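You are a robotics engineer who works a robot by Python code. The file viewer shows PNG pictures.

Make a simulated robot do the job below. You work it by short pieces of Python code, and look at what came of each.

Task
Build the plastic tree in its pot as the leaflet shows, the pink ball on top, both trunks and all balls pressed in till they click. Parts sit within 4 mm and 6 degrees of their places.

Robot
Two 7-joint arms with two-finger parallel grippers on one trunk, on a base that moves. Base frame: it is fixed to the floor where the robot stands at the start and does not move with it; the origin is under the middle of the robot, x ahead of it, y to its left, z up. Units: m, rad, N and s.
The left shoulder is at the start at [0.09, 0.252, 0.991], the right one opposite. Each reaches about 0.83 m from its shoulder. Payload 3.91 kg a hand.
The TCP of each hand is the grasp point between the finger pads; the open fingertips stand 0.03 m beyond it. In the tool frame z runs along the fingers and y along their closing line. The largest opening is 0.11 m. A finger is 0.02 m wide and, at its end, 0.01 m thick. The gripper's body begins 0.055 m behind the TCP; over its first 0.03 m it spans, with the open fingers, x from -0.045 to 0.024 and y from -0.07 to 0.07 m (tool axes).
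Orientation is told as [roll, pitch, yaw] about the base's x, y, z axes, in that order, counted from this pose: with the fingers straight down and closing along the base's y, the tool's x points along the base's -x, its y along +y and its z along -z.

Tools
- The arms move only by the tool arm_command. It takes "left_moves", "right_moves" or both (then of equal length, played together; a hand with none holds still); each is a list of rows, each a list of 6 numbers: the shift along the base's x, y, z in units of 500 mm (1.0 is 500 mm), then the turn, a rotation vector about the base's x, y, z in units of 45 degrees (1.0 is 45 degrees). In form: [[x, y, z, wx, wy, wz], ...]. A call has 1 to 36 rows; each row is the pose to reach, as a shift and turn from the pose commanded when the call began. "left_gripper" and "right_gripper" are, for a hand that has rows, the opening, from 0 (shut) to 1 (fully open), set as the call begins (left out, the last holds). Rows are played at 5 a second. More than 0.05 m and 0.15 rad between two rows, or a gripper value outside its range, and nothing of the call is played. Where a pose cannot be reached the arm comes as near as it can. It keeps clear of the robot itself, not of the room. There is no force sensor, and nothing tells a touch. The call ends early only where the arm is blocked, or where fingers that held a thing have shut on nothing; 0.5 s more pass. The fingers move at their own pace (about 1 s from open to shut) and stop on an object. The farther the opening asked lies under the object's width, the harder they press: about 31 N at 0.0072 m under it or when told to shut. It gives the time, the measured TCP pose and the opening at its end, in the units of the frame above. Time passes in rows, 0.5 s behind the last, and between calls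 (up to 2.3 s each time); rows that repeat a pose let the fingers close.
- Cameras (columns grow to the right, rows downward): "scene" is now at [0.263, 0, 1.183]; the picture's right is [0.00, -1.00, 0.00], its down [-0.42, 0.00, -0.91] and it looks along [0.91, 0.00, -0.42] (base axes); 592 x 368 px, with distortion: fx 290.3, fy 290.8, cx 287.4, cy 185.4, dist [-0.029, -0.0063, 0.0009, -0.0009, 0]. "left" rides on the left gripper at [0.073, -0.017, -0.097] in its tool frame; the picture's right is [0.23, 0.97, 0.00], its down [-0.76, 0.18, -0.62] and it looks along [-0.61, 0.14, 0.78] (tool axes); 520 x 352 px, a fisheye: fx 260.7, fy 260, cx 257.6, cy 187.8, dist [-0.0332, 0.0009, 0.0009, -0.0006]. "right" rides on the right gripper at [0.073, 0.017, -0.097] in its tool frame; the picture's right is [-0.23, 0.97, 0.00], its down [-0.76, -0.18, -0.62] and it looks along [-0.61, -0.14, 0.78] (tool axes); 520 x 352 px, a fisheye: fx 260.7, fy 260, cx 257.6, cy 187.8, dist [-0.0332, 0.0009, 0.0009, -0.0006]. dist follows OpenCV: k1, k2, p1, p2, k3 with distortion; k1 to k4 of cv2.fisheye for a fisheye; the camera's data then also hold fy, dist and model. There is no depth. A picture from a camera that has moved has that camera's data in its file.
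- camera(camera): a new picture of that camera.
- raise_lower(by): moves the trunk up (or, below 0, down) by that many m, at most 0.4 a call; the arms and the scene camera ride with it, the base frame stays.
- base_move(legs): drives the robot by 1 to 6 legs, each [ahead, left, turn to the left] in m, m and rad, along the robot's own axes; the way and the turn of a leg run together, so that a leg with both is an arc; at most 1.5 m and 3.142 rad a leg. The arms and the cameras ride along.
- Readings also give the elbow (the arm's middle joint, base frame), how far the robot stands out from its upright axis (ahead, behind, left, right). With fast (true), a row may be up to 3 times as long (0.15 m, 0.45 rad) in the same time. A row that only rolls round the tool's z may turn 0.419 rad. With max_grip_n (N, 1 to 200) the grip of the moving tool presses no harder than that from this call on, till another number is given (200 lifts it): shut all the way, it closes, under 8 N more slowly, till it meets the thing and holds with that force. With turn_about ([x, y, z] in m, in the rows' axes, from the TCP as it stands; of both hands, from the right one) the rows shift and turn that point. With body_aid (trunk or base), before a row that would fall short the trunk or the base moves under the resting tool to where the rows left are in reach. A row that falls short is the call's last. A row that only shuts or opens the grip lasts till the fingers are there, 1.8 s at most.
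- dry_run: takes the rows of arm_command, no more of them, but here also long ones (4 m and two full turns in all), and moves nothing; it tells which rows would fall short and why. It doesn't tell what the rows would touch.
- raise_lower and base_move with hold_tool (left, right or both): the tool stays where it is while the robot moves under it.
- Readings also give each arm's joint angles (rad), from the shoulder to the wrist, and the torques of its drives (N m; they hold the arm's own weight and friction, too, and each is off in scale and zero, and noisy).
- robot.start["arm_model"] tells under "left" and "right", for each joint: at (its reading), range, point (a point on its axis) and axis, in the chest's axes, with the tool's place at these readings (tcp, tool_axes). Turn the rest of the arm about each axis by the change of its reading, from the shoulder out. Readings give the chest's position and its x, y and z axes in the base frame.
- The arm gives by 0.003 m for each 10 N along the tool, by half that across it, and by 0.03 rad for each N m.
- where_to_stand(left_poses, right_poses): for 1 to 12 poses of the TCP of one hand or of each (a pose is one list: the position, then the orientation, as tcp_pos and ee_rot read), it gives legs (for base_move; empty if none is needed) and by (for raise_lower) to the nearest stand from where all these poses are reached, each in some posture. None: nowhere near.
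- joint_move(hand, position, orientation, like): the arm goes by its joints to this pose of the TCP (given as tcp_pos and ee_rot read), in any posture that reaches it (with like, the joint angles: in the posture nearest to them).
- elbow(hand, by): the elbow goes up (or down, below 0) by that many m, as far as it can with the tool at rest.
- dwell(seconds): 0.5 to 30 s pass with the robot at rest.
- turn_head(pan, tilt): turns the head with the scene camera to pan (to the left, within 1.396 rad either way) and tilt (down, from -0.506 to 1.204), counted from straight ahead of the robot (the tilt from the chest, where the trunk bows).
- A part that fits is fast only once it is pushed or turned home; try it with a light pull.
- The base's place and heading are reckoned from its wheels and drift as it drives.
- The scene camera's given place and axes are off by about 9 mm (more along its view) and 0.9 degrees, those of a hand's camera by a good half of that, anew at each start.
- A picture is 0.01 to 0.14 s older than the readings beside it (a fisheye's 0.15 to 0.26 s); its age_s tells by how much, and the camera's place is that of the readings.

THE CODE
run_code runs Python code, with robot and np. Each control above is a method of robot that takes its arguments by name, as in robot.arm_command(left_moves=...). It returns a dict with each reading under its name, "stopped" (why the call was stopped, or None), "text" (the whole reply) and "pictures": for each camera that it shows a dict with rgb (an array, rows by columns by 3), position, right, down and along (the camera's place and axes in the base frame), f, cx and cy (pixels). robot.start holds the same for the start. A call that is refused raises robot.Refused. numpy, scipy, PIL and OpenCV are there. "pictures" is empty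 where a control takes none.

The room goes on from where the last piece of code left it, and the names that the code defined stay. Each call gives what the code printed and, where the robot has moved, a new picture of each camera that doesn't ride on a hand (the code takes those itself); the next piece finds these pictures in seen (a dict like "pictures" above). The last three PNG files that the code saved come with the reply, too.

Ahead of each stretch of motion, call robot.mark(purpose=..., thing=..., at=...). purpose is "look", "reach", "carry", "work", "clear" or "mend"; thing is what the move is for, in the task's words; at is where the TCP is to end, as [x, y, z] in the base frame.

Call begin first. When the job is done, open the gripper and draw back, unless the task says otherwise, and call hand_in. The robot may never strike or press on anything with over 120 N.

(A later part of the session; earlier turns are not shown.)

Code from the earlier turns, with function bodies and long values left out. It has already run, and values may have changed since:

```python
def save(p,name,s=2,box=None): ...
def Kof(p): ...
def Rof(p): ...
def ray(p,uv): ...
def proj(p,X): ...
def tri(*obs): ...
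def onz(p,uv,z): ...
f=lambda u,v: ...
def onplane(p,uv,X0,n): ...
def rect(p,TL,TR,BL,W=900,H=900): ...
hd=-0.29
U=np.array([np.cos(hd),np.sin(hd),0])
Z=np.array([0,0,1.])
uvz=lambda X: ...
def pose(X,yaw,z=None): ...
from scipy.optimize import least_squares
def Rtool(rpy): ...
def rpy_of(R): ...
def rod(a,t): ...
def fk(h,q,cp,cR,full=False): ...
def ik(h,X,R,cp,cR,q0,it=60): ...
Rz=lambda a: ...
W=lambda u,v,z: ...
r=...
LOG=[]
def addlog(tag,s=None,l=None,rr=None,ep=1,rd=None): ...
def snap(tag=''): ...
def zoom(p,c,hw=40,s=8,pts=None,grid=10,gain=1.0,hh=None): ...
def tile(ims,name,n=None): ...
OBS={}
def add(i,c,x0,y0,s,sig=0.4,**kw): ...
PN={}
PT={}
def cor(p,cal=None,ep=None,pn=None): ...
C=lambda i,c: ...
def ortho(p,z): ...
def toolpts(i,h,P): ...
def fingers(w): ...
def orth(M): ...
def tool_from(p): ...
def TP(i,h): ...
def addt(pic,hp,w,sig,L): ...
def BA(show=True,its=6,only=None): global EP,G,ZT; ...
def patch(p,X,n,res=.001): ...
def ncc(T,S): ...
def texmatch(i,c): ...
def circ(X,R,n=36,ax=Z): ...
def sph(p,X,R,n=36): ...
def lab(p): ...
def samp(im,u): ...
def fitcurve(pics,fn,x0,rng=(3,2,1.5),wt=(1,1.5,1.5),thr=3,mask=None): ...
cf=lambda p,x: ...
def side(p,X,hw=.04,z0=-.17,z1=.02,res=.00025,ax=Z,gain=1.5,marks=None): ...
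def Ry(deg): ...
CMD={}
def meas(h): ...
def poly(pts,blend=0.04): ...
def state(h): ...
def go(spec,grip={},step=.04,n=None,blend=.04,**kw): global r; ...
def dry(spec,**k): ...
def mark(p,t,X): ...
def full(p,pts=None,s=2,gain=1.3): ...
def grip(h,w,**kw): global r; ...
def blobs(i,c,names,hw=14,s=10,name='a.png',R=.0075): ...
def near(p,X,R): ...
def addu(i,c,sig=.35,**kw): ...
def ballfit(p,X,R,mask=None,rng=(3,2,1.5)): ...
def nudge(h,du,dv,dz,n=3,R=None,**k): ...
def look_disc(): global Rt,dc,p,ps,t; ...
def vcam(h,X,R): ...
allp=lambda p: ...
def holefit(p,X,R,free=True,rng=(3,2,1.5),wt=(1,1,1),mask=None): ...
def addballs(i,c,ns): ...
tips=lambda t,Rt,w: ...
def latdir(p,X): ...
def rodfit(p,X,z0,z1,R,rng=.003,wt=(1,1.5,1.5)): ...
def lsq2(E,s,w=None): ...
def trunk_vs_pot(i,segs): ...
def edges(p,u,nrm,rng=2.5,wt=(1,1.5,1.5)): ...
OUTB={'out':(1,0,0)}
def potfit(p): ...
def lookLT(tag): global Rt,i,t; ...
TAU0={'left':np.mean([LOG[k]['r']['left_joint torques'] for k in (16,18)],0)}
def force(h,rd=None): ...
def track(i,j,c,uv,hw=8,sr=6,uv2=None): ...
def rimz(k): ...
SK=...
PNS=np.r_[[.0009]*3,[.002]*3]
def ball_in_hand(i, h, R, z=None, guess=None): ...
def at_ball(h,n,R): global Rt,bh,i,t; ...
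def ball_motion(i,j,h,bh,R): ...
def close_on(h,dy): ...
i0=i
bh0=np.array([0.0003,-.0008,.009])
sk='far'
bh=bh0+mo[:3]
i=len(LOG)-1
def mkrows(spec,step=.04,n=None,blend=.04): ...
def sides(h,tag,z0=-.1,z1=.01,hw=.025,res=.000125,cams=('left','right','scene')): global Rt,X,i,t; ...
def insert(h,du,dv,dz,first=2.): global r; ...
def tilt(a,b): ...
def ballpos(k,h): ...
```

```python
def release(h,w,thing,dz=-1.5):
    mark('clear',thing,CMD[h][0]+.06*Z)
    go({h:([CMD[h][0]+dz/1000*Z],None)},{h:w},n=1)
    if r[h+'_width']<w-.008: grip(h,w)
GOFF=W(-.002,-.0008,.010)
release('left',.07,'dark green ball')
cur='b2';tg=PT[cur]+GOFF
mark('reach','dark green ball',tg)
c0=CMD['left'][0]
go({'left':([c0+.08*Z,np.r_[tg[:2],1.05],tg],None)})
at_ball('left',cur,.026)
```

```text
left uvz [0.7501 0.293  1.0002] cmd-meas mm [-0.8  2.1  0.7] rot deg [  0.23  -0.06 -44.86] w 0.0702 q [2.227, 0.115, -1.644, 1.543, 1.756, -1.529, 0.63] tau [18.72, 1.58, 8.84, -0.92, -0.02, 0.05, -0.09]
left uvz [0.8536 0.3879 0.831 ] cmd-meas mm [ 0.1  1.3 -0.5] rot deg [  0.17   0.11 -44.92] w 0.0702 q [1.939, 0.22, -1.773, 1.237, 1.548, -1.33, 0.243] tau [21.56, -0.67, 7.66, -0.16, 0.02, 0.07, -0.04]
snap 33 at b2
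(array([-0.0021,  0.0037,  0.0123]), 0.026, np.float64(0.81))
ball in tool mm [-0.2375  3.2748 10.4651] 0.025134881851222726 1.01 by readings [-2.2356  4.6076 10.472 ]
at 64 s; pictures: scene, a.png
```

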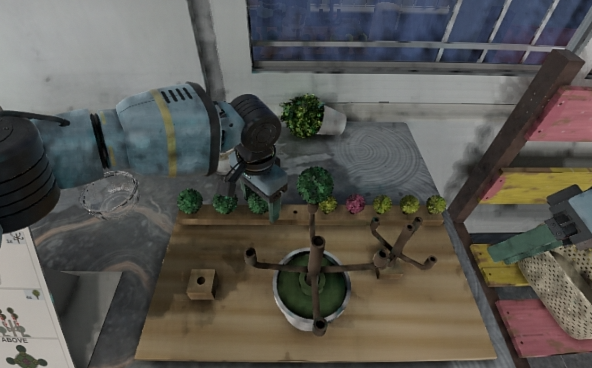

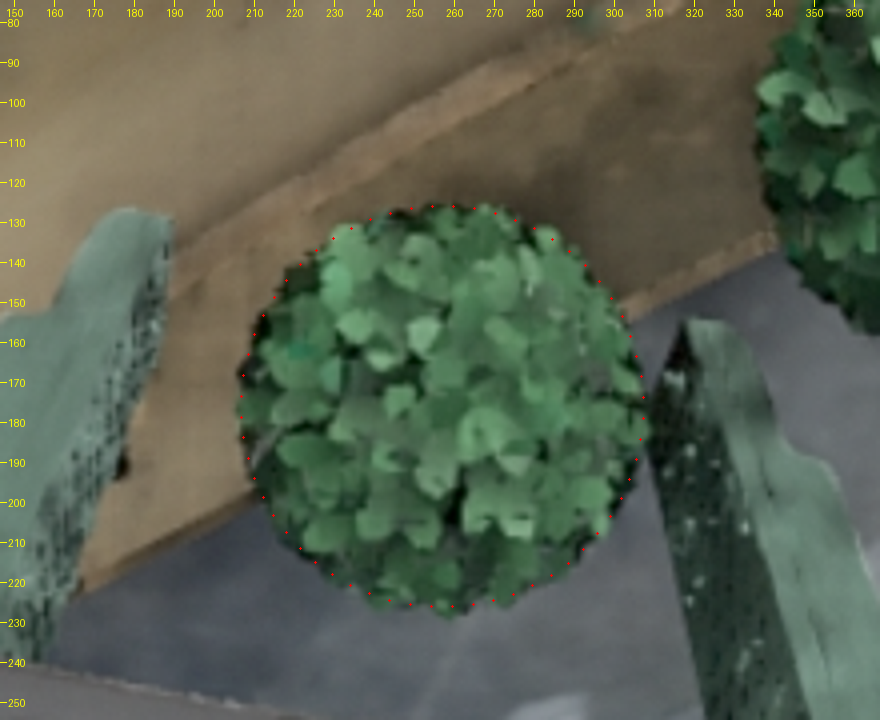

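```python
def grasp(h,dy):
    if abs(dy)>.0006: go({h:([CMD[h][0]+CMD[h][1][:,1]*dy],None)},n=1)
    grip(h,0)
def hover_look(h,R):
    global bh,ih
    TAU0[h]=np.array(r[h+'_joint torques'])
    snap('tmp');mo=ball_motion(i0,len(LOG)-1,h,bh0,R);LOG.pop()
    b,R_,e=ball_in_hand_last(h,R)
    bh=bh0+mo[:3];print('bh',bh*1000)
    sides(h,'hover '+sk);ih=i
def ball_in_hand_last(h,R):
    snap('tmp');o=ball_in_hand(len(LOG)-1,h,R,z=bh0[2]);LOG.pop();print('silhouette',o[0]*1000,o[1]);return o
i0=i;bh0=np.array([-.0011,.0035,.0113])
grasp('left',.0031)
sk='rgt'
mark('carry','dark green ball',PT[sk]+.05*Z)
c0=CMD['left'][0];end=PT[sk]+.075*Z+W(-.0012,.0012,0)
go({'left':([np.r_[c0[:2],1.12],np.r_[end[:2],1.11],end],None)},blend=.06)
hover_look('left',.026)
```

```text
left uvz [0.8554 0.3892 0.8304] cmd-meas mm [0.5 2.2 0.1] rot deg [  0.11   0.06 -44.98] w 0.0702 q [1.936, 0.22, -1.772, 1.225, 1.548, -1.328, 0.23] tau [21.5, -0.68, 8.54, -0.3, -0.03, 0.13, 0.0]
left uvz [0.8553 0.3891 0.8304] cmd-meas mm [0.6 2.2 0.1] rot deg [  0.11   0.06 -44.98] w 0.0503 q [1.936, 0.22, -1.772, 1.225, 1.548, -1.328, 0.23] tau [21.76, -0.95, 8.06, -0.09, 0.0, -0.06, -0.08]
left uvz [0.6623 0.2075 1.0287] cmd-meas mm [-0.9  1.4 -1. ] rot deg [  0.11   0.06 -44.98] w 0.0503 q [2.316, -0.112, -1.595, 1.557, 1.848, -1.522, 0.871] tau [17.37, 3.03, 8.74, -1.87, 0.14, -0.13, -0.05]
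snap 34 tmp
ball moved in hand mm [ 1.69 -2.65 -3.27] deg [-1.07  1.24 -1.09] res 1.12
snap 34 tmp
silhouette [-2.2356  0.4258 11.3   ] 0.026401891911767665
bh [0.5883 0.8459 8.0319]
snap 34 hover rgt
ball [0.6617 0.211  1.0201] socket-ball [  0.8813  -3.317  -67.4145]
left e [-0.56 -0.83]  right e [ 0.97 -0.25]  scene e [-0.56 -0.83]
at 71 s; pictures: scene, b.png
```

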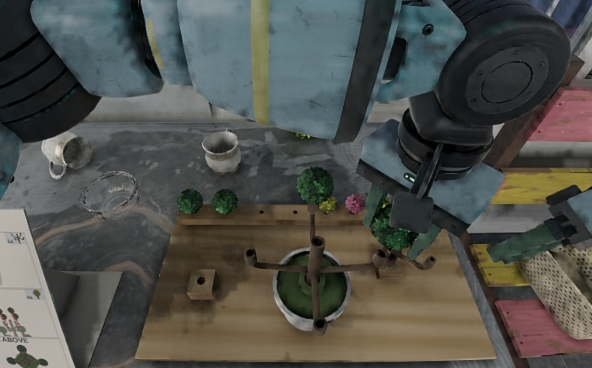

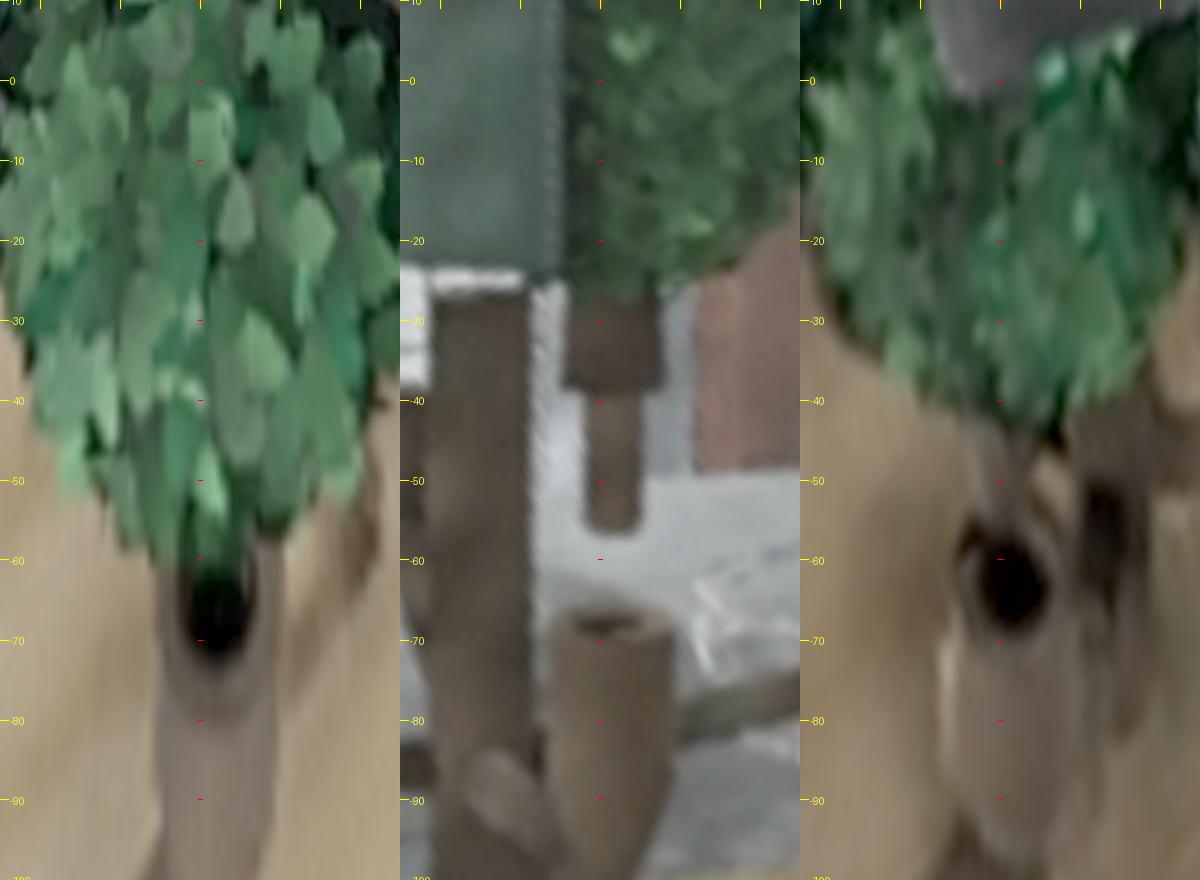

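```python
def seat(h,thing,du,dv,dist,other,press=3.3,pull=6.6,zr=(-.095,-.02)):
    mark('work',thing,CMD[h][0]-dist/1000*Z)
    z0=r[h+'_tcp_pos'][2];ks=[]
    F=insert(h,du,dv,dist-3);snap('in');ks.append(len(LOG)-1)
    print('went down',round((z0-r[h+'_tcp_pos'][2])*1000,1))
    if F[2]<6 and z0-r[h+'_tcp_pos'][2]>(dist-6)/1000:
        nudge(h,0,0,-3-press,n=2);force(h);snap('press');ks.append(len(LOG)-1)
        nudge(h,0,0,pull,n=2);force(h);snap('pull');ks.append(len(LOG)-1)
    tile([side(C(k,c),ballpos(k,h),.013,*zr,res=.00015) for c in [other,h,'scene'] for k in ks],'b.png')
seat('left','dark green ball',-.4,-1.6,29.4,'right',pull=6)
```

```text
left uvz [0.6632 0.2063 1.0028] cmd-meas mm [-2.2  1.  -1.5] rot deg [  0.34   0.11 -45.03] w 0.0503 q [2.297, -0.122, -1.646, 1.566, 1.826, -1.477, 0.878] tau [16.9, 2.35, 9.51, -2.36, -0.04, 0.68, 0.02]
force on hand (u,v,z) [-0.7  4.3  0.6]
snap 35 in
went down 25.9
left uvz [0.6625 0.2052 0.9979] cmd-meas mm [-1.5  2.1 -2.9] rot deg [  0.23  -0.06 -44.86] w 0.0503 q [2.292, -0.122, -1.648, 1.567, 1.819, -1.47, 0.88] tau [14.75, 1.1, 6.95, -1.06, 0.08, 0.34, 0.01]
force on hand (u,v,z) [0.3 2.7 7.8]
snap 36 press
left uvz [0.6623 0.2069 0.9987] cmd-meas mm [-1.3  0.3  2.3] rot deg [  0.     0.17 -45.09] w 0.0503 q [2.292, -0.119, -1.644, 1.573, 1.82, -1.471, 0.88] tau [19.05, 2.5, 10.21, -1.8, 0.07, 0.27, 0.08]
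force on hand (u,v,z) [ 0.1  2.1 -3.6]
snap 37 pull
at 75 s; pictures: scene, b.png
```

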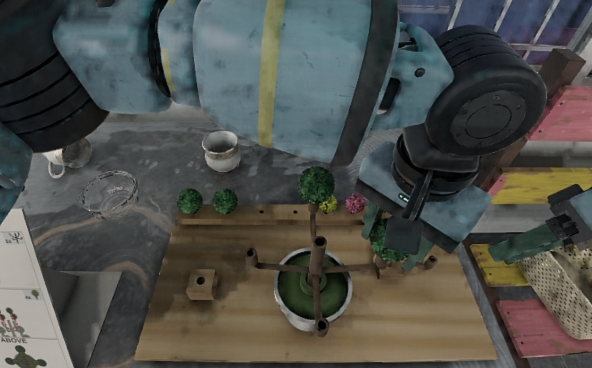

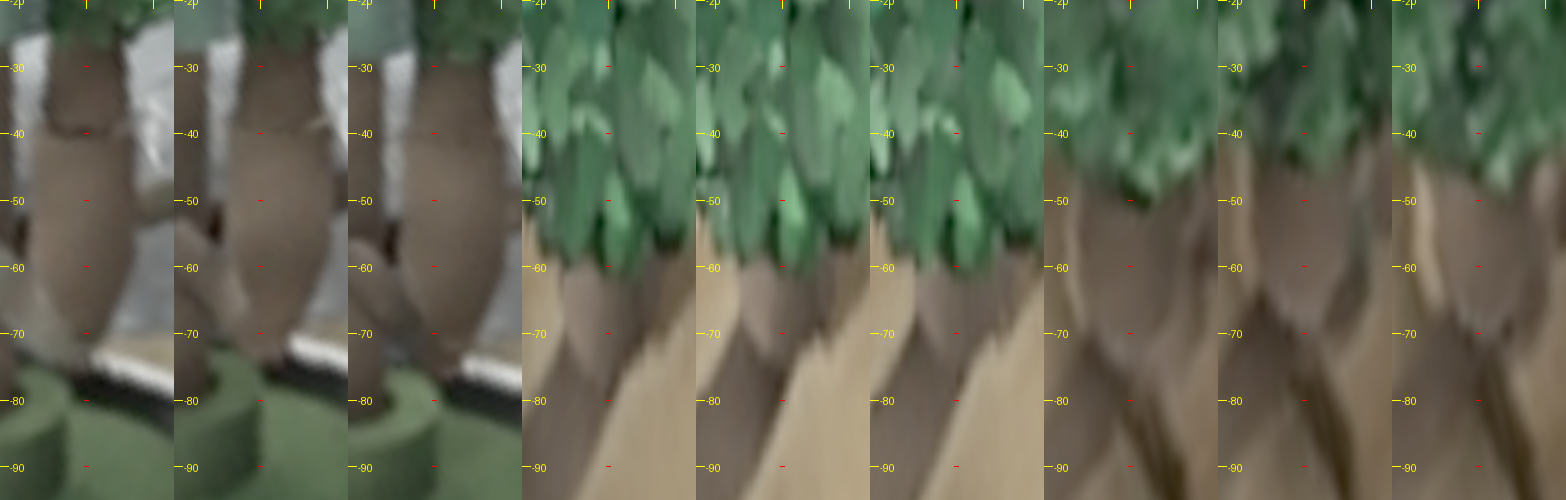

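```python
print(track(36,37,'left',tuple(proj(C(36,'left'),ballpos(36,'left')-.078*Z)),7),track(35,37,'left',tuple(proj(C(36,'left'),ballpos(36,'left')-.078*Z)),7))
release('left',.07,'dark green ball',-2)
GOFF=W(0,.001,.010)
cur='b1';tg=PT[cur]+GOFF
mark('reach','dark green ball',tg)
c0=CMD['left'][0]
go({'left':([c0+.09*Z,np.r_[tg[:2],1.07],tg],None)},blend=.05)
at_ball('left',cur,.026)
def locate(i,c):
    for _ in range(2):
        n=texmatch(i,c);ks=[k for k in OBS if k[1:]==(i,c) and k[0] in PT];P=np.array([PT[k[0]] for k in ks]);uv=np.array([OBS[k][0] for k in ks])
        o=least_squares(lambda x:np.r_[((proj(cor(LOG[i][c],pn=x),P)-uv)/.3).ravel(),x/PNS/1.5],np.zeros(6),loss='soft_l1',x_scale=.001);PN[(i,c)]=o.x
    return n,(o.x*1000).round(1)
def treecheck(i,ns):
    print(locate(i,'scene'));p=C(i,'scene');print('pot',uvz(potfit(p)[0]))
    for n in ns: X,R,e=holefit(p,PT[n],.0058 if n=='top' else .0047,wt=OUTB);print(n,uvz(X),1000*uvz(X-PT[n]),round(R,4))
treecheck(23,['near','lft','top']);treecheck(33,['near','lft','top']);treecheck(i,['near','lft','top'])
```

```text
(array([-0.11,  0.61]), 0.95) (array([-0.13,  1.46]), 0.93)
left uvz [0.6624 0.2068 0.9992] cmd-meas mm [-1.4  0.5 -0.2] rot deg [  0.     0.17 -45.09] w 0.0703 q [2.29, -0.119, -1.642, 1.571, 1.82, -1.473, 0.878] tau [16.01, 1.88, 8.5, -1.87, 0.14, -0.07, -0.08]
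left uvz [0.8552 0.4664 0.8303] cmd-meas mm [ 0.9 -1.6 -0.1] rot deg [  0.     0.17 -45.09] w 0.0703 q [1.943, 0.41, -1.775, 1.346, 1.538, -1.318, 0.159] tau [20.74, -0.58, 8.46, -0.02, -0.03, -0.01, 0.0]
snap 38 at b1
(array([-0.0023, -0.0011,  0.0101]), 0.026, np.float64(0.72))
ball in tool mm [-1.79   -1.1594  9.4123] 0.02581608097836571 0.73 by readings [-1.8663 -1.9518  9.4047]
(38, array([-0. ,  0.4, -0.5,  0.6,  0.8, -0.8]))
pot [0.6623 0.2952 0.8608]
near [0.5746 0.2948 0.9524] [ 0.0718 -0.136   0.    ] 0.0051
lft [0.6622 0.3839 0.9515] [-0.0045 -0.1169  0.    ] 0.0045
top [0.6627 0.2974 0.9822] [0.7241 1.2707 0.    ] 0.0071
(34, array([ 0.2, -0.1, -0.3,  0.1,  0.5, -1. ]))
pot [0.6641 0.2949 0.8608]
near [0.576  0.2959 0.9524] [1.4098 0.9888 0.    ] 0.0046
lft [0.6659 0.3831 0.9515] [ 3.6206 -0.8938  0.    ] 0.0052
top [0.6662 0.2959 0.9822] [ 4.2265 -0.199   0.    ] 0.0076
(51, array([ 0.1, -0.1, -0.5, -0. ,  0.8, -1.1]))
pot [0.6639 0.2936 0.8608]
near [0.5757 0.2945 0.9524] [ 1.1273 -0.4616  0.    ] 0.0046
lft [0.664  0.3821 0.9515] [ 1.7564 -1.8585  0.    ] 0.006
top [0.6647 0.2936 0.9822] [ 2.665  -2.5439  0.    ] 0.006
at 81 s; pictures: scene, a.png
```

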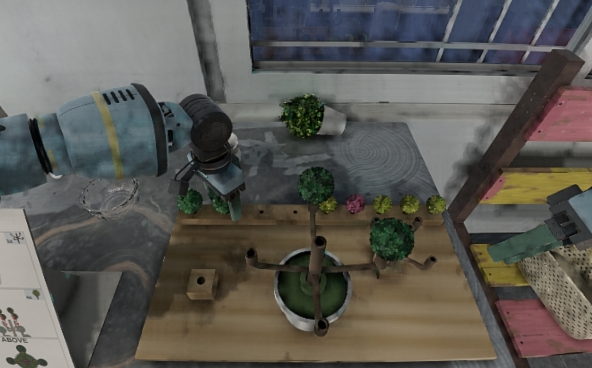

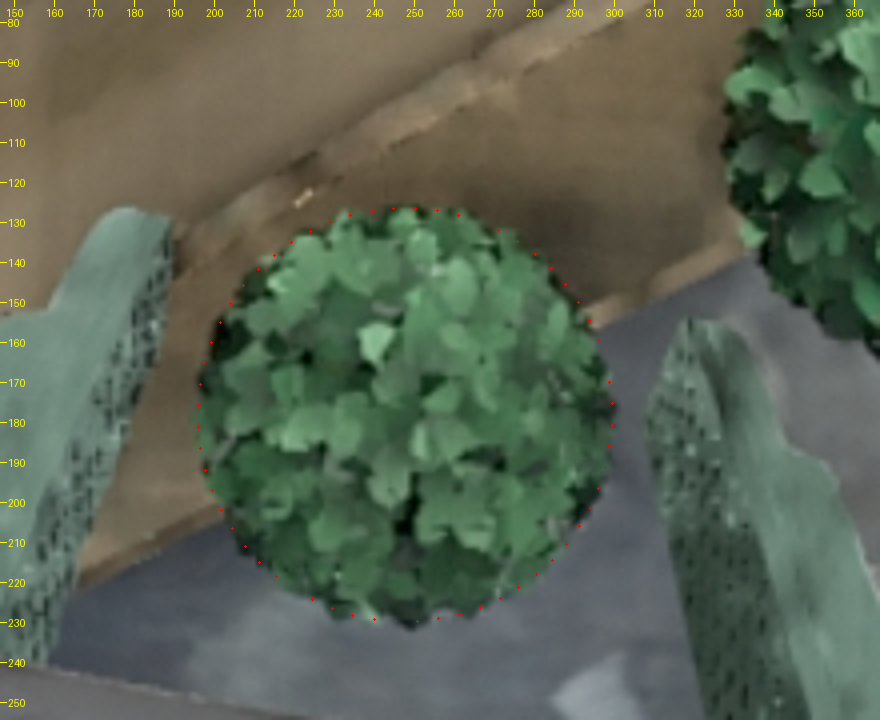

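```python
for k in [k for k in OBS if k[0] in SK or k[0] in('hub',)]: del OBS[k]
PT['near']=W(.5757,.2945,.9522);PT['lft']=W(.6645,.3818,.952);PT['top']=W(.664,.2936,.9822)
i0=i;bh0=np.array([-.002,-.0011,.0097])
grasp('left',-.0014)
sk='near'
mark('carry','dark green ball',PT[sk]+.048*Z)
c0=CMD['left'][0];end=PT[sk]+.073*Z+W(-.0005,.0003,0)-CMD['left'][1]@[bh0[0],0,0]
spec={'left':([np.r_[c0[:2],1.10],np.r_[end[:2],1.075],end],None)};print(dry(spec,blend=.06))
go(spec,blend=.06)
hover_look('left',.026)
```

```text
left uvz [0.8562 0.4634 0.8301] cmd-meas mm [-1.1  0.4  0.1] rot deg [  0.     0.17 -45.09] w 0.0703 q [1.943, 0.407, -1.773, 1.346, 1.538, -1.318, 0.162] tau [22.58, -0.83, 8.58, -0.33, 0.09, -0.08, -0.1]
left uvz [0.8563 0.4633 0.8302] cmd-meas mm [-1.1  0.5  0. ] rot deg [  0.     0.17 -45.09] w 0.05 q [1.943, 0.405, -1.773, 1.346, 1.538, -1.319, 0.162] tau [21.36, -0.56, 8.11, -0.29, 0.0, -0.17, -0.05]
every row is in reach
left uvz [0.5758 0.2935 1.025 ] cmd-meas mm [-2.   2.7  0.2] rot deg [  0.     0.17 -45.09] w 0.05 q [2.374, 0.11, -1.574, 2.075, 1.881, -1.442, 1.154] tau [15.56, 1.58, 8.23, -1.42, 0.04, 0.04, 0.03]
snap 39 tmp
ball moved in hand mm [ 2.11  1.46 -0.22] deg [ 0.35  0.75 -0.02] res 0.62
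snap 39 tmp
silhouette [-0.5073  0.2793  9.7   ] 0.02591875270864704
bh [0.1053 0.3578 9.4819]
snap 39 hover near
ball [0.5743 0.2959 1.0159] socket-ball [  1.3795  -1.4423 -63.7205]
left e [-0.57 -0.82]  right e [1.   0.07]  scene e [-0.37 -0.93]
at 88 s; pictures: scene, b.png
```

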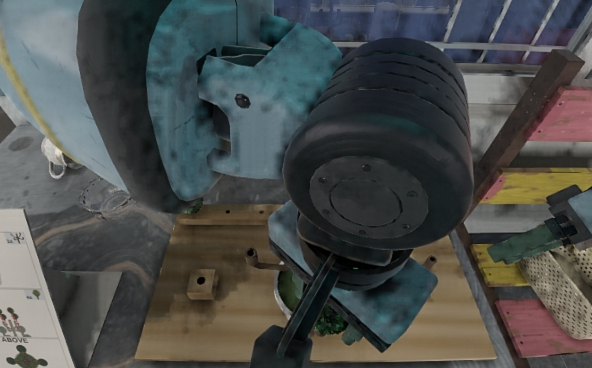

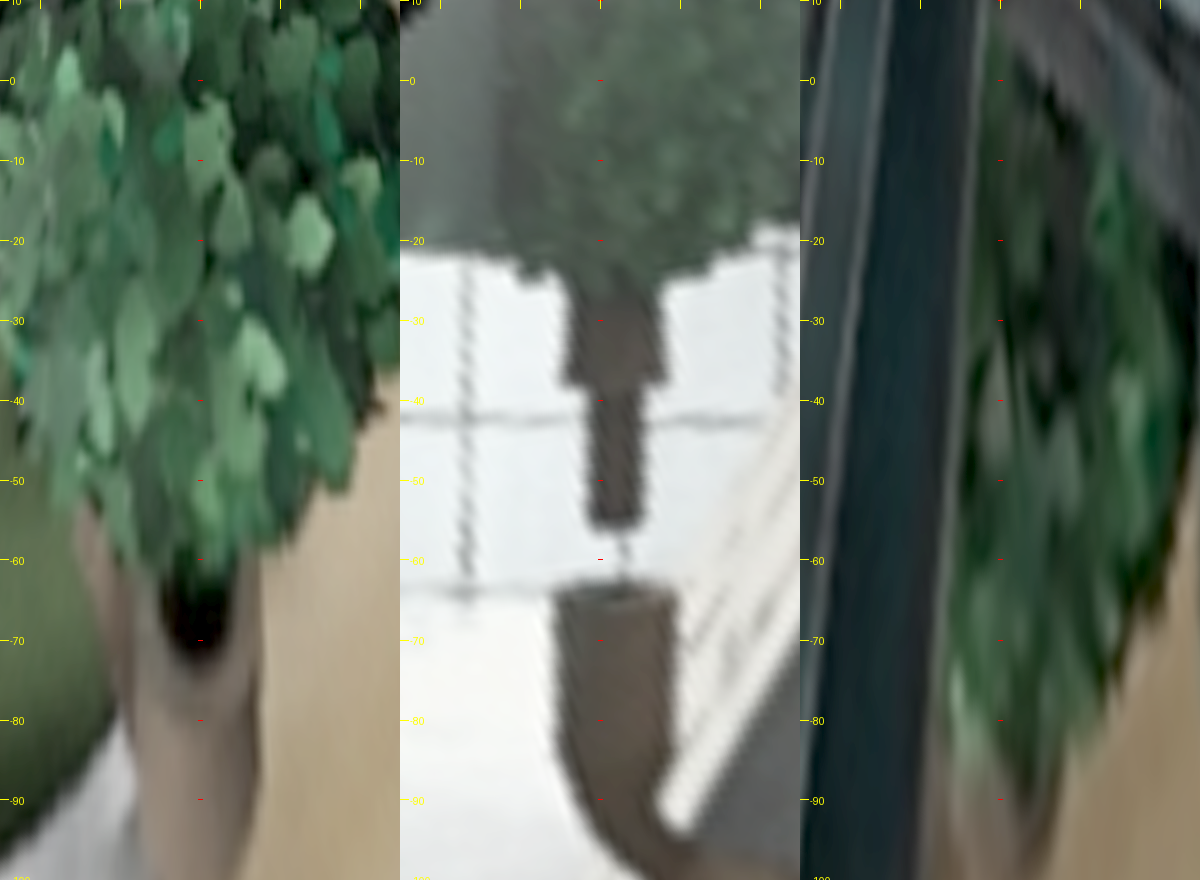

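```python
seat('left','dark green ball',-.2,.6,26,'right',pull=6)
```

```text
left uvz [0.5758 0.2965 1.0021] cmd-meas mm [-2.2  0.3  0.1] rot deg [  0.     0.17 -45.09] w 0.05 q [2.351, 0.106, -1.627, 2.096, 1.834, -1.398, 1.168] tau [14.52, 1.64, 7.68, -1.81, 0.04, -0.08, 0.0]
force on hand (u,v,z) [-0.4 -0.4  2. ]
snap 40 in
went down 22.9
left uvz [0.5747 0.2961 1.0005] cmd-meas mm [-1.1  0.7 -4.6] rot deg [ -0.06   0.06 -45.09] w 0.05 q [2.346, 0.105, -1.632, 2.098, 1.826, -1.395, 1.171] tau [12.48, -0.01, 5.66, -1.76, 0.04, 0.07, -0.04]
force on hand (u,v,z) [-0.1  0.7  9.9]
snap 41 press
left uvz [0.5756 0.2951 1.0008] cmd-meas mm [-2.1  1.7  1.1] rot deg [ -0.34   0.17 -45.15] w 0.05 q [2.346, 0.105, -1.628, 2.096, 1.829, -1.396, 1.169] tau [15.99, 2.64, 11.03, -3.03, 0.31, -0.14, -0.11]
force on hand (u,v,z) [ 0.5 -1.  -8.9]
snap 42 pull
at 92 s; pictures: scene, b.png
```

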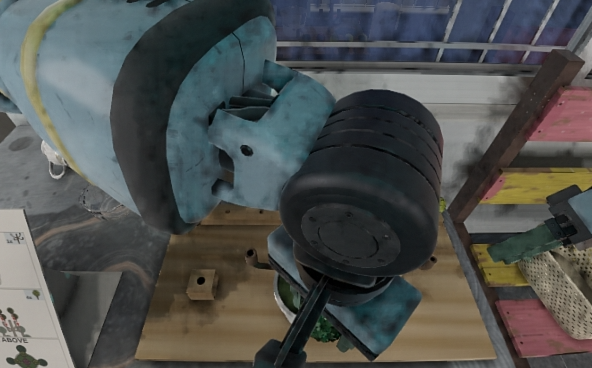

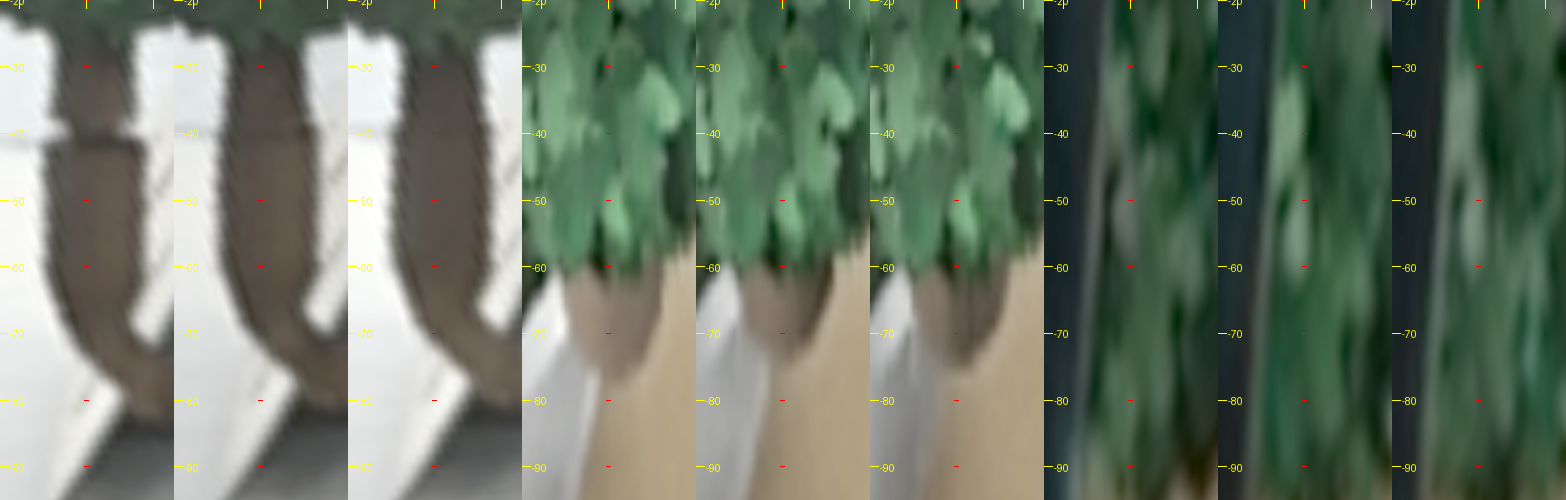

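```python
release('left',.07,'dark green ball',-2)
GOFF=W(-.0003,-.0007,.010)
cur='b0';tg=PT[cur]+GOFF
mark('reach','dark green ball',tg)
c0=CMD['left'][0]
go({'left':([c0+.09*Z,np.r_[tg[:2],1.04],tg],None)},blend=.05)
at_ball('left',cur,.026)
treecheck(i,['lft','top'])
```

```text
left uvz [0.5759 0.2951 1.0012] cmd-meas mm [-2.3  1.7 -1.3] rot deg [  0.06  -0.11 -45.09] w 0.0701 q [2.347, 0.105, -1.628, 2.098, 1.826, -1.398, 1.171] tau [14.97, 1.68, 7.94, -1.67, 0.11, -0.06, 0.01]
left uvz [0.855  0.5349 0.8311] cmd-meas mm [ 0.5  2.2 -0.8] rot deg [  0.06  -0.11 -45.09] w 0.0701 q [1.925, 0.574, -1.754, 1.412, 1.511, -1.314, 0.063] tau [20.18, -0.02, 8.54, -0.24, 0.04, -0.01, -0.02]
snap 43 at b0
(array([0.0005, 0.0018, 0.0105]), 0.026, np.float64(0.66))
ball in tool mm [0.9045 1.7511 9.9137] 0.02585779878803386 0.64 by readings [-1.0264  1.8663  9.918 ]
(49, array([ 0.3, -0.2, -0.3, -0.2,  0.5, -0.9]))
pot [0.6635 0.2937 0.8608]
lft [0.6668 0.3809 0.952 ] [ 2.3107 -0.8741  0.    ] 0.006
top [0.665  0.2924 0.9822] [ 1.0043 -1.199   0.    ] 0.0075
at 97 s; pictures: scene, a.png
```

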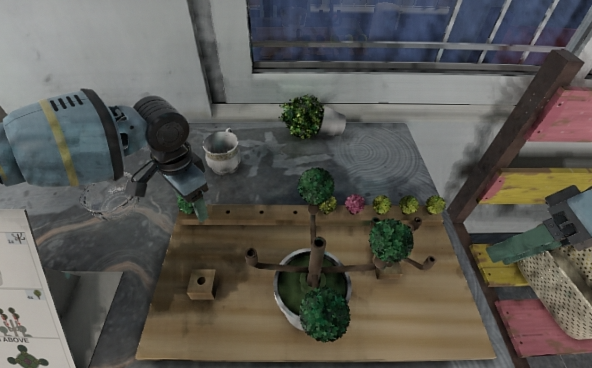

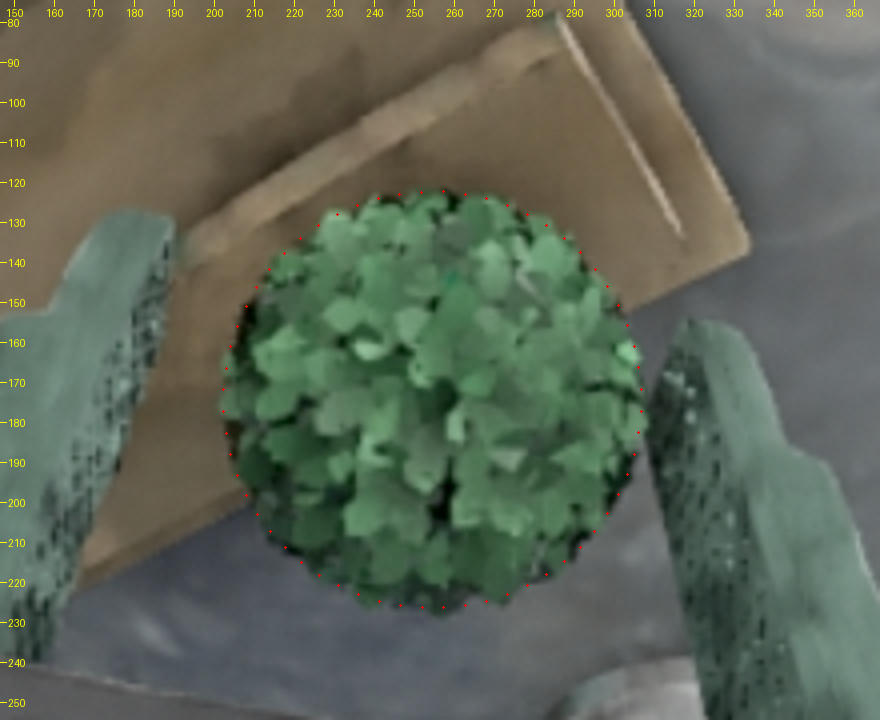

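```python
i0=i;bh0=np.array([.0007,.0018,.0102])
grasp('left',.0015)
sk='lft'
mark('carry','dark green ball',PT[sk]+.048*Z)
c0=CMD['left'][0];end=PT[sk]+.074*Z+W(-.001,.0008,0)
go({'left':([np.r_[c0[:2],1.05],np.r_[end[:2],1.07],end],None)},blend=.06)
hover_look('left',.026)
```

```text
left uvz [0.8569 0.5365 0.8306] cmd-meas mm [-0.3  1.7 -0.3] rot deg [  0.06  -0.11 -45.09] w 0.0701 q [1.923, 0.572, -1.752, 1.403, 1.513, -1.314, 0.056] tau [20.33, 0.03, 8.6, -0.25, 0.1, -0.09, 0.0]
left uvz [0.8568 0.5364 0.8306] cmd-meas mm [-0.2  1.8 -0.3] rot deg [  0.06  -0.11 -45.21] w 0.0499 q [1.923, 0.572, -1.752, 1.403, 1.513, -1.314, 0.058] tau [21.22, 0.17, 8.66, 0.28, 0.06, 0.0, -0.1]
left uvz [0.6647 0.3824 1.0278] cmd-meas mm [-1.2  0.2 -1.8] rot deg [  0.06  -0.11 -45.09] w 0.0499 q [2.304, 0.417, -1.593, 2.046, 1.826, -1.538, 0.829] tau [15.63, 0.62, 8.07, -2.01, -0.04, 0.07, -0.04]
snap 44 tmp
ball moved in hand mm [ 0.25 -1.54 -1.55] deg [ 0.45 -0.66  0.4 ] res 0.59
snap 44 tmp
silhouette [ 0.2832  0.0785 10.2   ] 0.026293717152970852
bh [0.9451 0.2634 8.6462]
snap 44 hover lft
ball [0.6626 0.3836 1.0189] socket-ball [  1.9394  -1.8449 -66.9023]
left e [-0.57 -0.83]  right e [ 0.99 -0.15]  scene e [ 0.26 -0.97]
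at 103 s; pictures: scene, b.png
```

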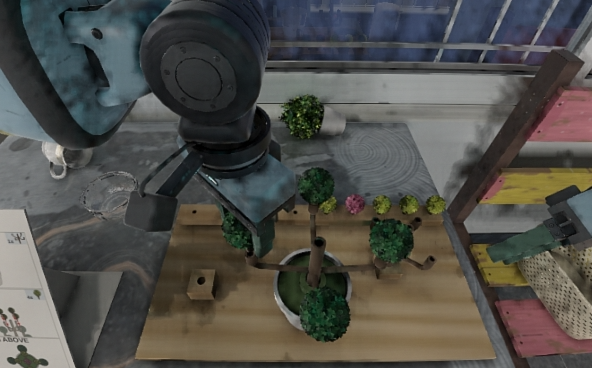

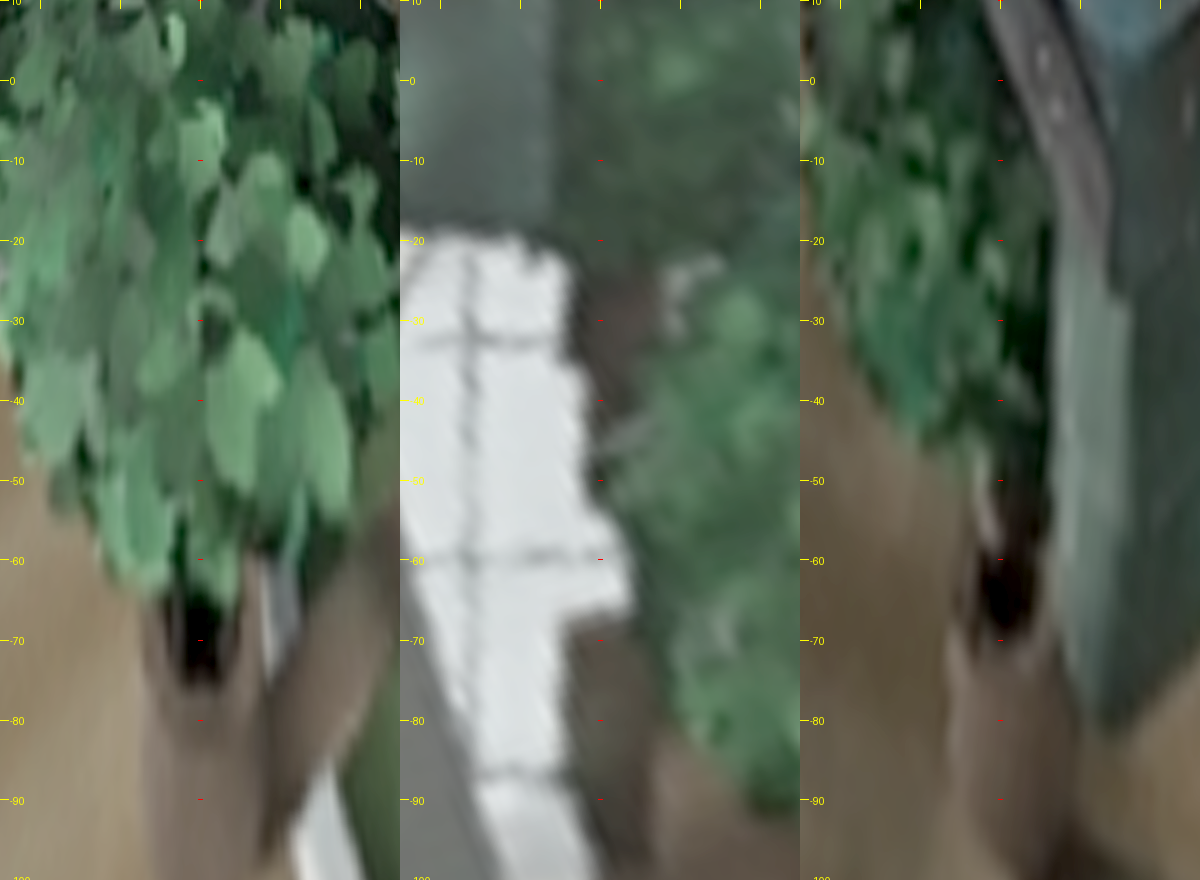

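```python
seat('left','dark green ball',1.1,-.7,27,'right',pull=6)
```

```text
left uvz [0.6658 0.3812 1.0033] cmd-meas mm [-1.2  0.7 -1.3] rot deg [  0.23   0.11 -45.15] w 0.0499 q [2.262, 0.41, -1.625, 2.053, 1.768, -1.511, 0.84] tau [16.95, -0.59, 8.8, -2.02, 0.04, 0.4, 0.01]
force on hand (u,v,z) [ 0.6  1.8 -2.3]
snap 45 in
went down 24.5
left uvz [0.6663 0.381  0.9999] cmd-meas mm [-1.7  0.9 -4.2] rot deg [  0.52  -0.17 -45.21] w 0.0499 q [2.255, 0.41, -1.63, 2.058, 1.754, -1.506, 0.845] tau [13.94, -1.4, 7.57, -1.17, -0.06, 1.01, -0.05]
force on hand (u,v,z) [0.5 5.1 5. ]
snap 46 press
left uvz [0.6659 0.3807 1.0004] cmd-meas mm [-1.3  1.2  1.3] rot deg [  0.57   0.   -45.26] w 0.0499 q [2.258, 0.408, -1.628, 2.058, 1.758, -1.51, 0.845] tau [19.49, 1.21, 10.9, -1.97, 0.33, -0.14, -0.07]
force on hand (u,v,z) [  1.9  -1.3 -11. ]
snap 47 pull
at 107 s; pictures: scene, b.png
```

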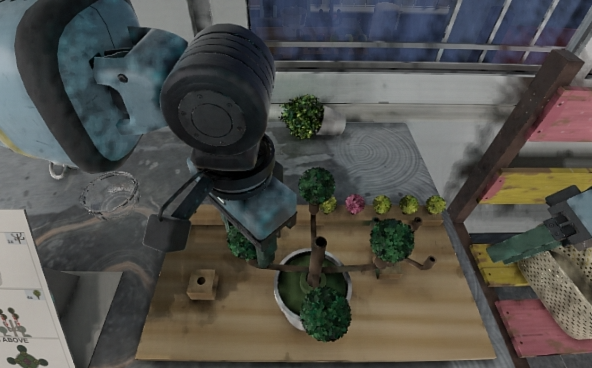

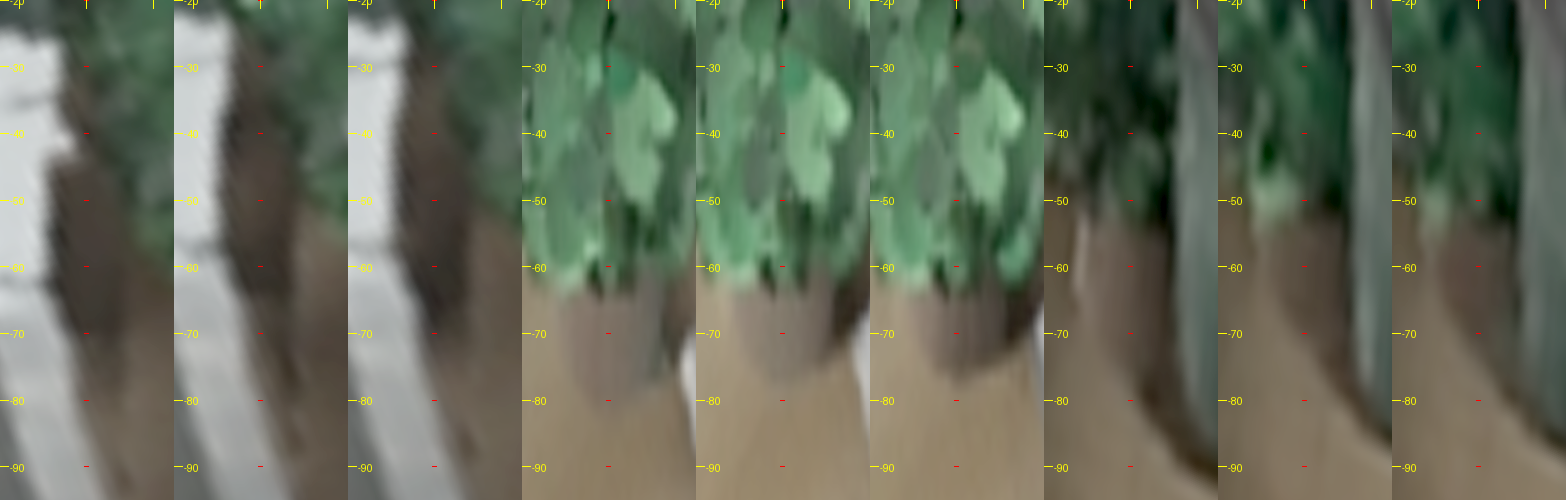

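```python
cu,cv=.664,.2935
tree=[W(cu,cv,.982),W(cu,cv,1.108),W(cu,cv,1.16)]+[W(cu+a,cv+b,1.09) for a,b in [(.054,0),(-.054,0),(0,.054),(0,-.054)]]
for X,y,ro in [((.62,.53,1.045),-15,-50),((.62,.53,1.045),-10,-55),((.63,.53,1.05),-20,-55),((.62,.54,1.045),-15,-60)]:
    R=Rz(np.radians(8))@rod(U,np.radians(ro))@Ry(y);q=vcam('left',W(*X),R);print(uvz(q['position']),proj(q,tree).round().tolist(),dry({'left':([CMD['left'][0]+.085*Z,W(*X)],R,(.3,1))}))
    qq,e,mg=ik('left',W(*X),R,np.array(r['chest position']),np.array(r['chest axes']).T,r['left_joint angles']);print(qq,e,mg)
print(dry({'right':([W(.71,.07,1.08),PT['UT']+.16*Z,PT['UT']+.045*Z],Ry(-82),(0,.62))}))
```

```text
[0.5339 0.5959 1.1014] [[174.0, 89.0], [83.0, 123.0], [46.0, 142.0], [107.0, 153.0], [85.0, 77.0], [104.0, 136.0], [91.0, 104.0]] every row is in reach
[ 1.8191  1.4796 -1.2265  2.4531  2.1061 -0.8999  0.7089] 1.8501962507494772e-16 0.06017004399357617
[0.5335 0.5966 1.0999] [[189.0, 80.0], [94.0, 103.0], [56.0, 117.0], [115.0, 136.0], [102.0, 58.0], [113.0, 118.0], [104.0, 85.0]] every row is in reach
[ 1.7751  1.5176 -1.2382  2.4489  2.1902 -0.8174  0.6734] 5.777924124410968e-16 0.06437312867223222
[0.5435 0.6043 1.094 ] [[194.0, 82.0], [103.0, 119.0], [67.0, 137.0], [129.0, 148.0], [104.0, 74.0], [123.0, 129.0], [112.0, 101.0]] every row is in reach
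[ 1.7594  1.4882 -1.2007  2.4156  2.1919 -0.8393  0.5101] 3.7503174540412213e-16 0.09768089585044226
[0.5327 0.6144 1.0871] [[203.0, 80.0], [113.0, 106.0], [77.0, 119.0], [135.0, 135.0], [117.0, 63.0], [130.0, 119.0], [123.0, 88.0]] every row is in reach
[ 1.7739  1.5768 -1.3     2.4278  2.3368 -0.7655  0.3901] 3.018011521161905e-16 0.08550362183705795
every row is in reach
at 107 s; pictures: scene
```

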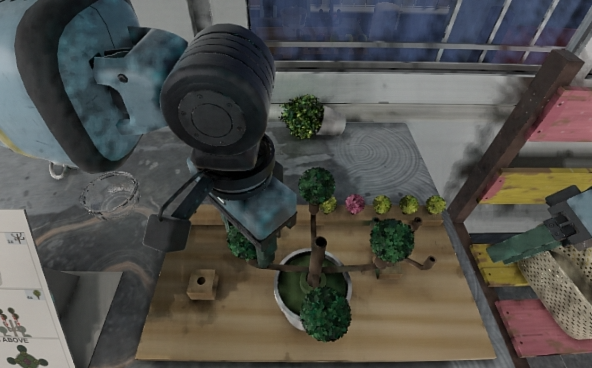

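```python
release('left',.07,'dark green ball',-2)
LPARK=(W(.62,.53,1.06),Rz(np.radians(8))@rod(U,np.radians(-50))@Ry(-12))
mark('clear','dark green ball',LPARK[0])
go({'left':([CMD['left'][0]+.09*Z,LPARK[0]],LPARK[1],(.3,1))},blend=.035)
mark('reach','upper trunk',PT['UT']-.022*Z)
go({'right':([W(.71,.07,1.08),PT['UT']+.16*Z,PT['UT']+.05*Z],Ry(-82),(0,.65))},{'right':.04})
d=snap('above UT');i=len(LOG)-1
t,Rt=TP(i,'right');print(uvz(t),np.degrees(rpy_of(Rt)-[0,0,hd]))
for c in ['left','right']:
    p=C(i,c);full(p,[allp(p)],3).save(c+'.png')
```

```text
left uvz [0.6656 0.3801 1.0013] cmd-meas mm [-1.   1.8 -1.6] rot deg [  0.    -0.11 -45.21] w 0.07 q [2.255, 0.414, -1.625, 2.056, 1.761, -1.508, 0.84] tau [16.38, 0.01, 8.27, -1.14, 0.07, -0.02, -0.04]
left uvz [0.6204 0.5288 1.0607] cmd-meas mm [-0.4  1.2 -0.7] rot deg [-49.56  -9.4    0.29] w 0.07 q [2.002, 1.466, -1.353, 2.445, 2.142, -0.913, 0.785] tau [7.58, -0.11, 7.39, -0.95, 0.38, 0.65, 0.06]
right uvz [0.7341 0.1387 0.9601] cmd-meas mm [ 0.1 -0.2  0.5] rot deg [  0.23   0.06 -82.1 ] w 0.0398 q [2.011, 0.803, -1.494, 2.023, -1.567, 1.628, -0.485] tau [14.77, 0.51, 7.78, -1.32, 0.04, -0.25, -0.16]
snap 48 above UT
[0.7344 0.1382 0.9612] [  0.1214  -0.0397 -82.0679]
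at 118 s; pictures: scene, left.png, right.png
```

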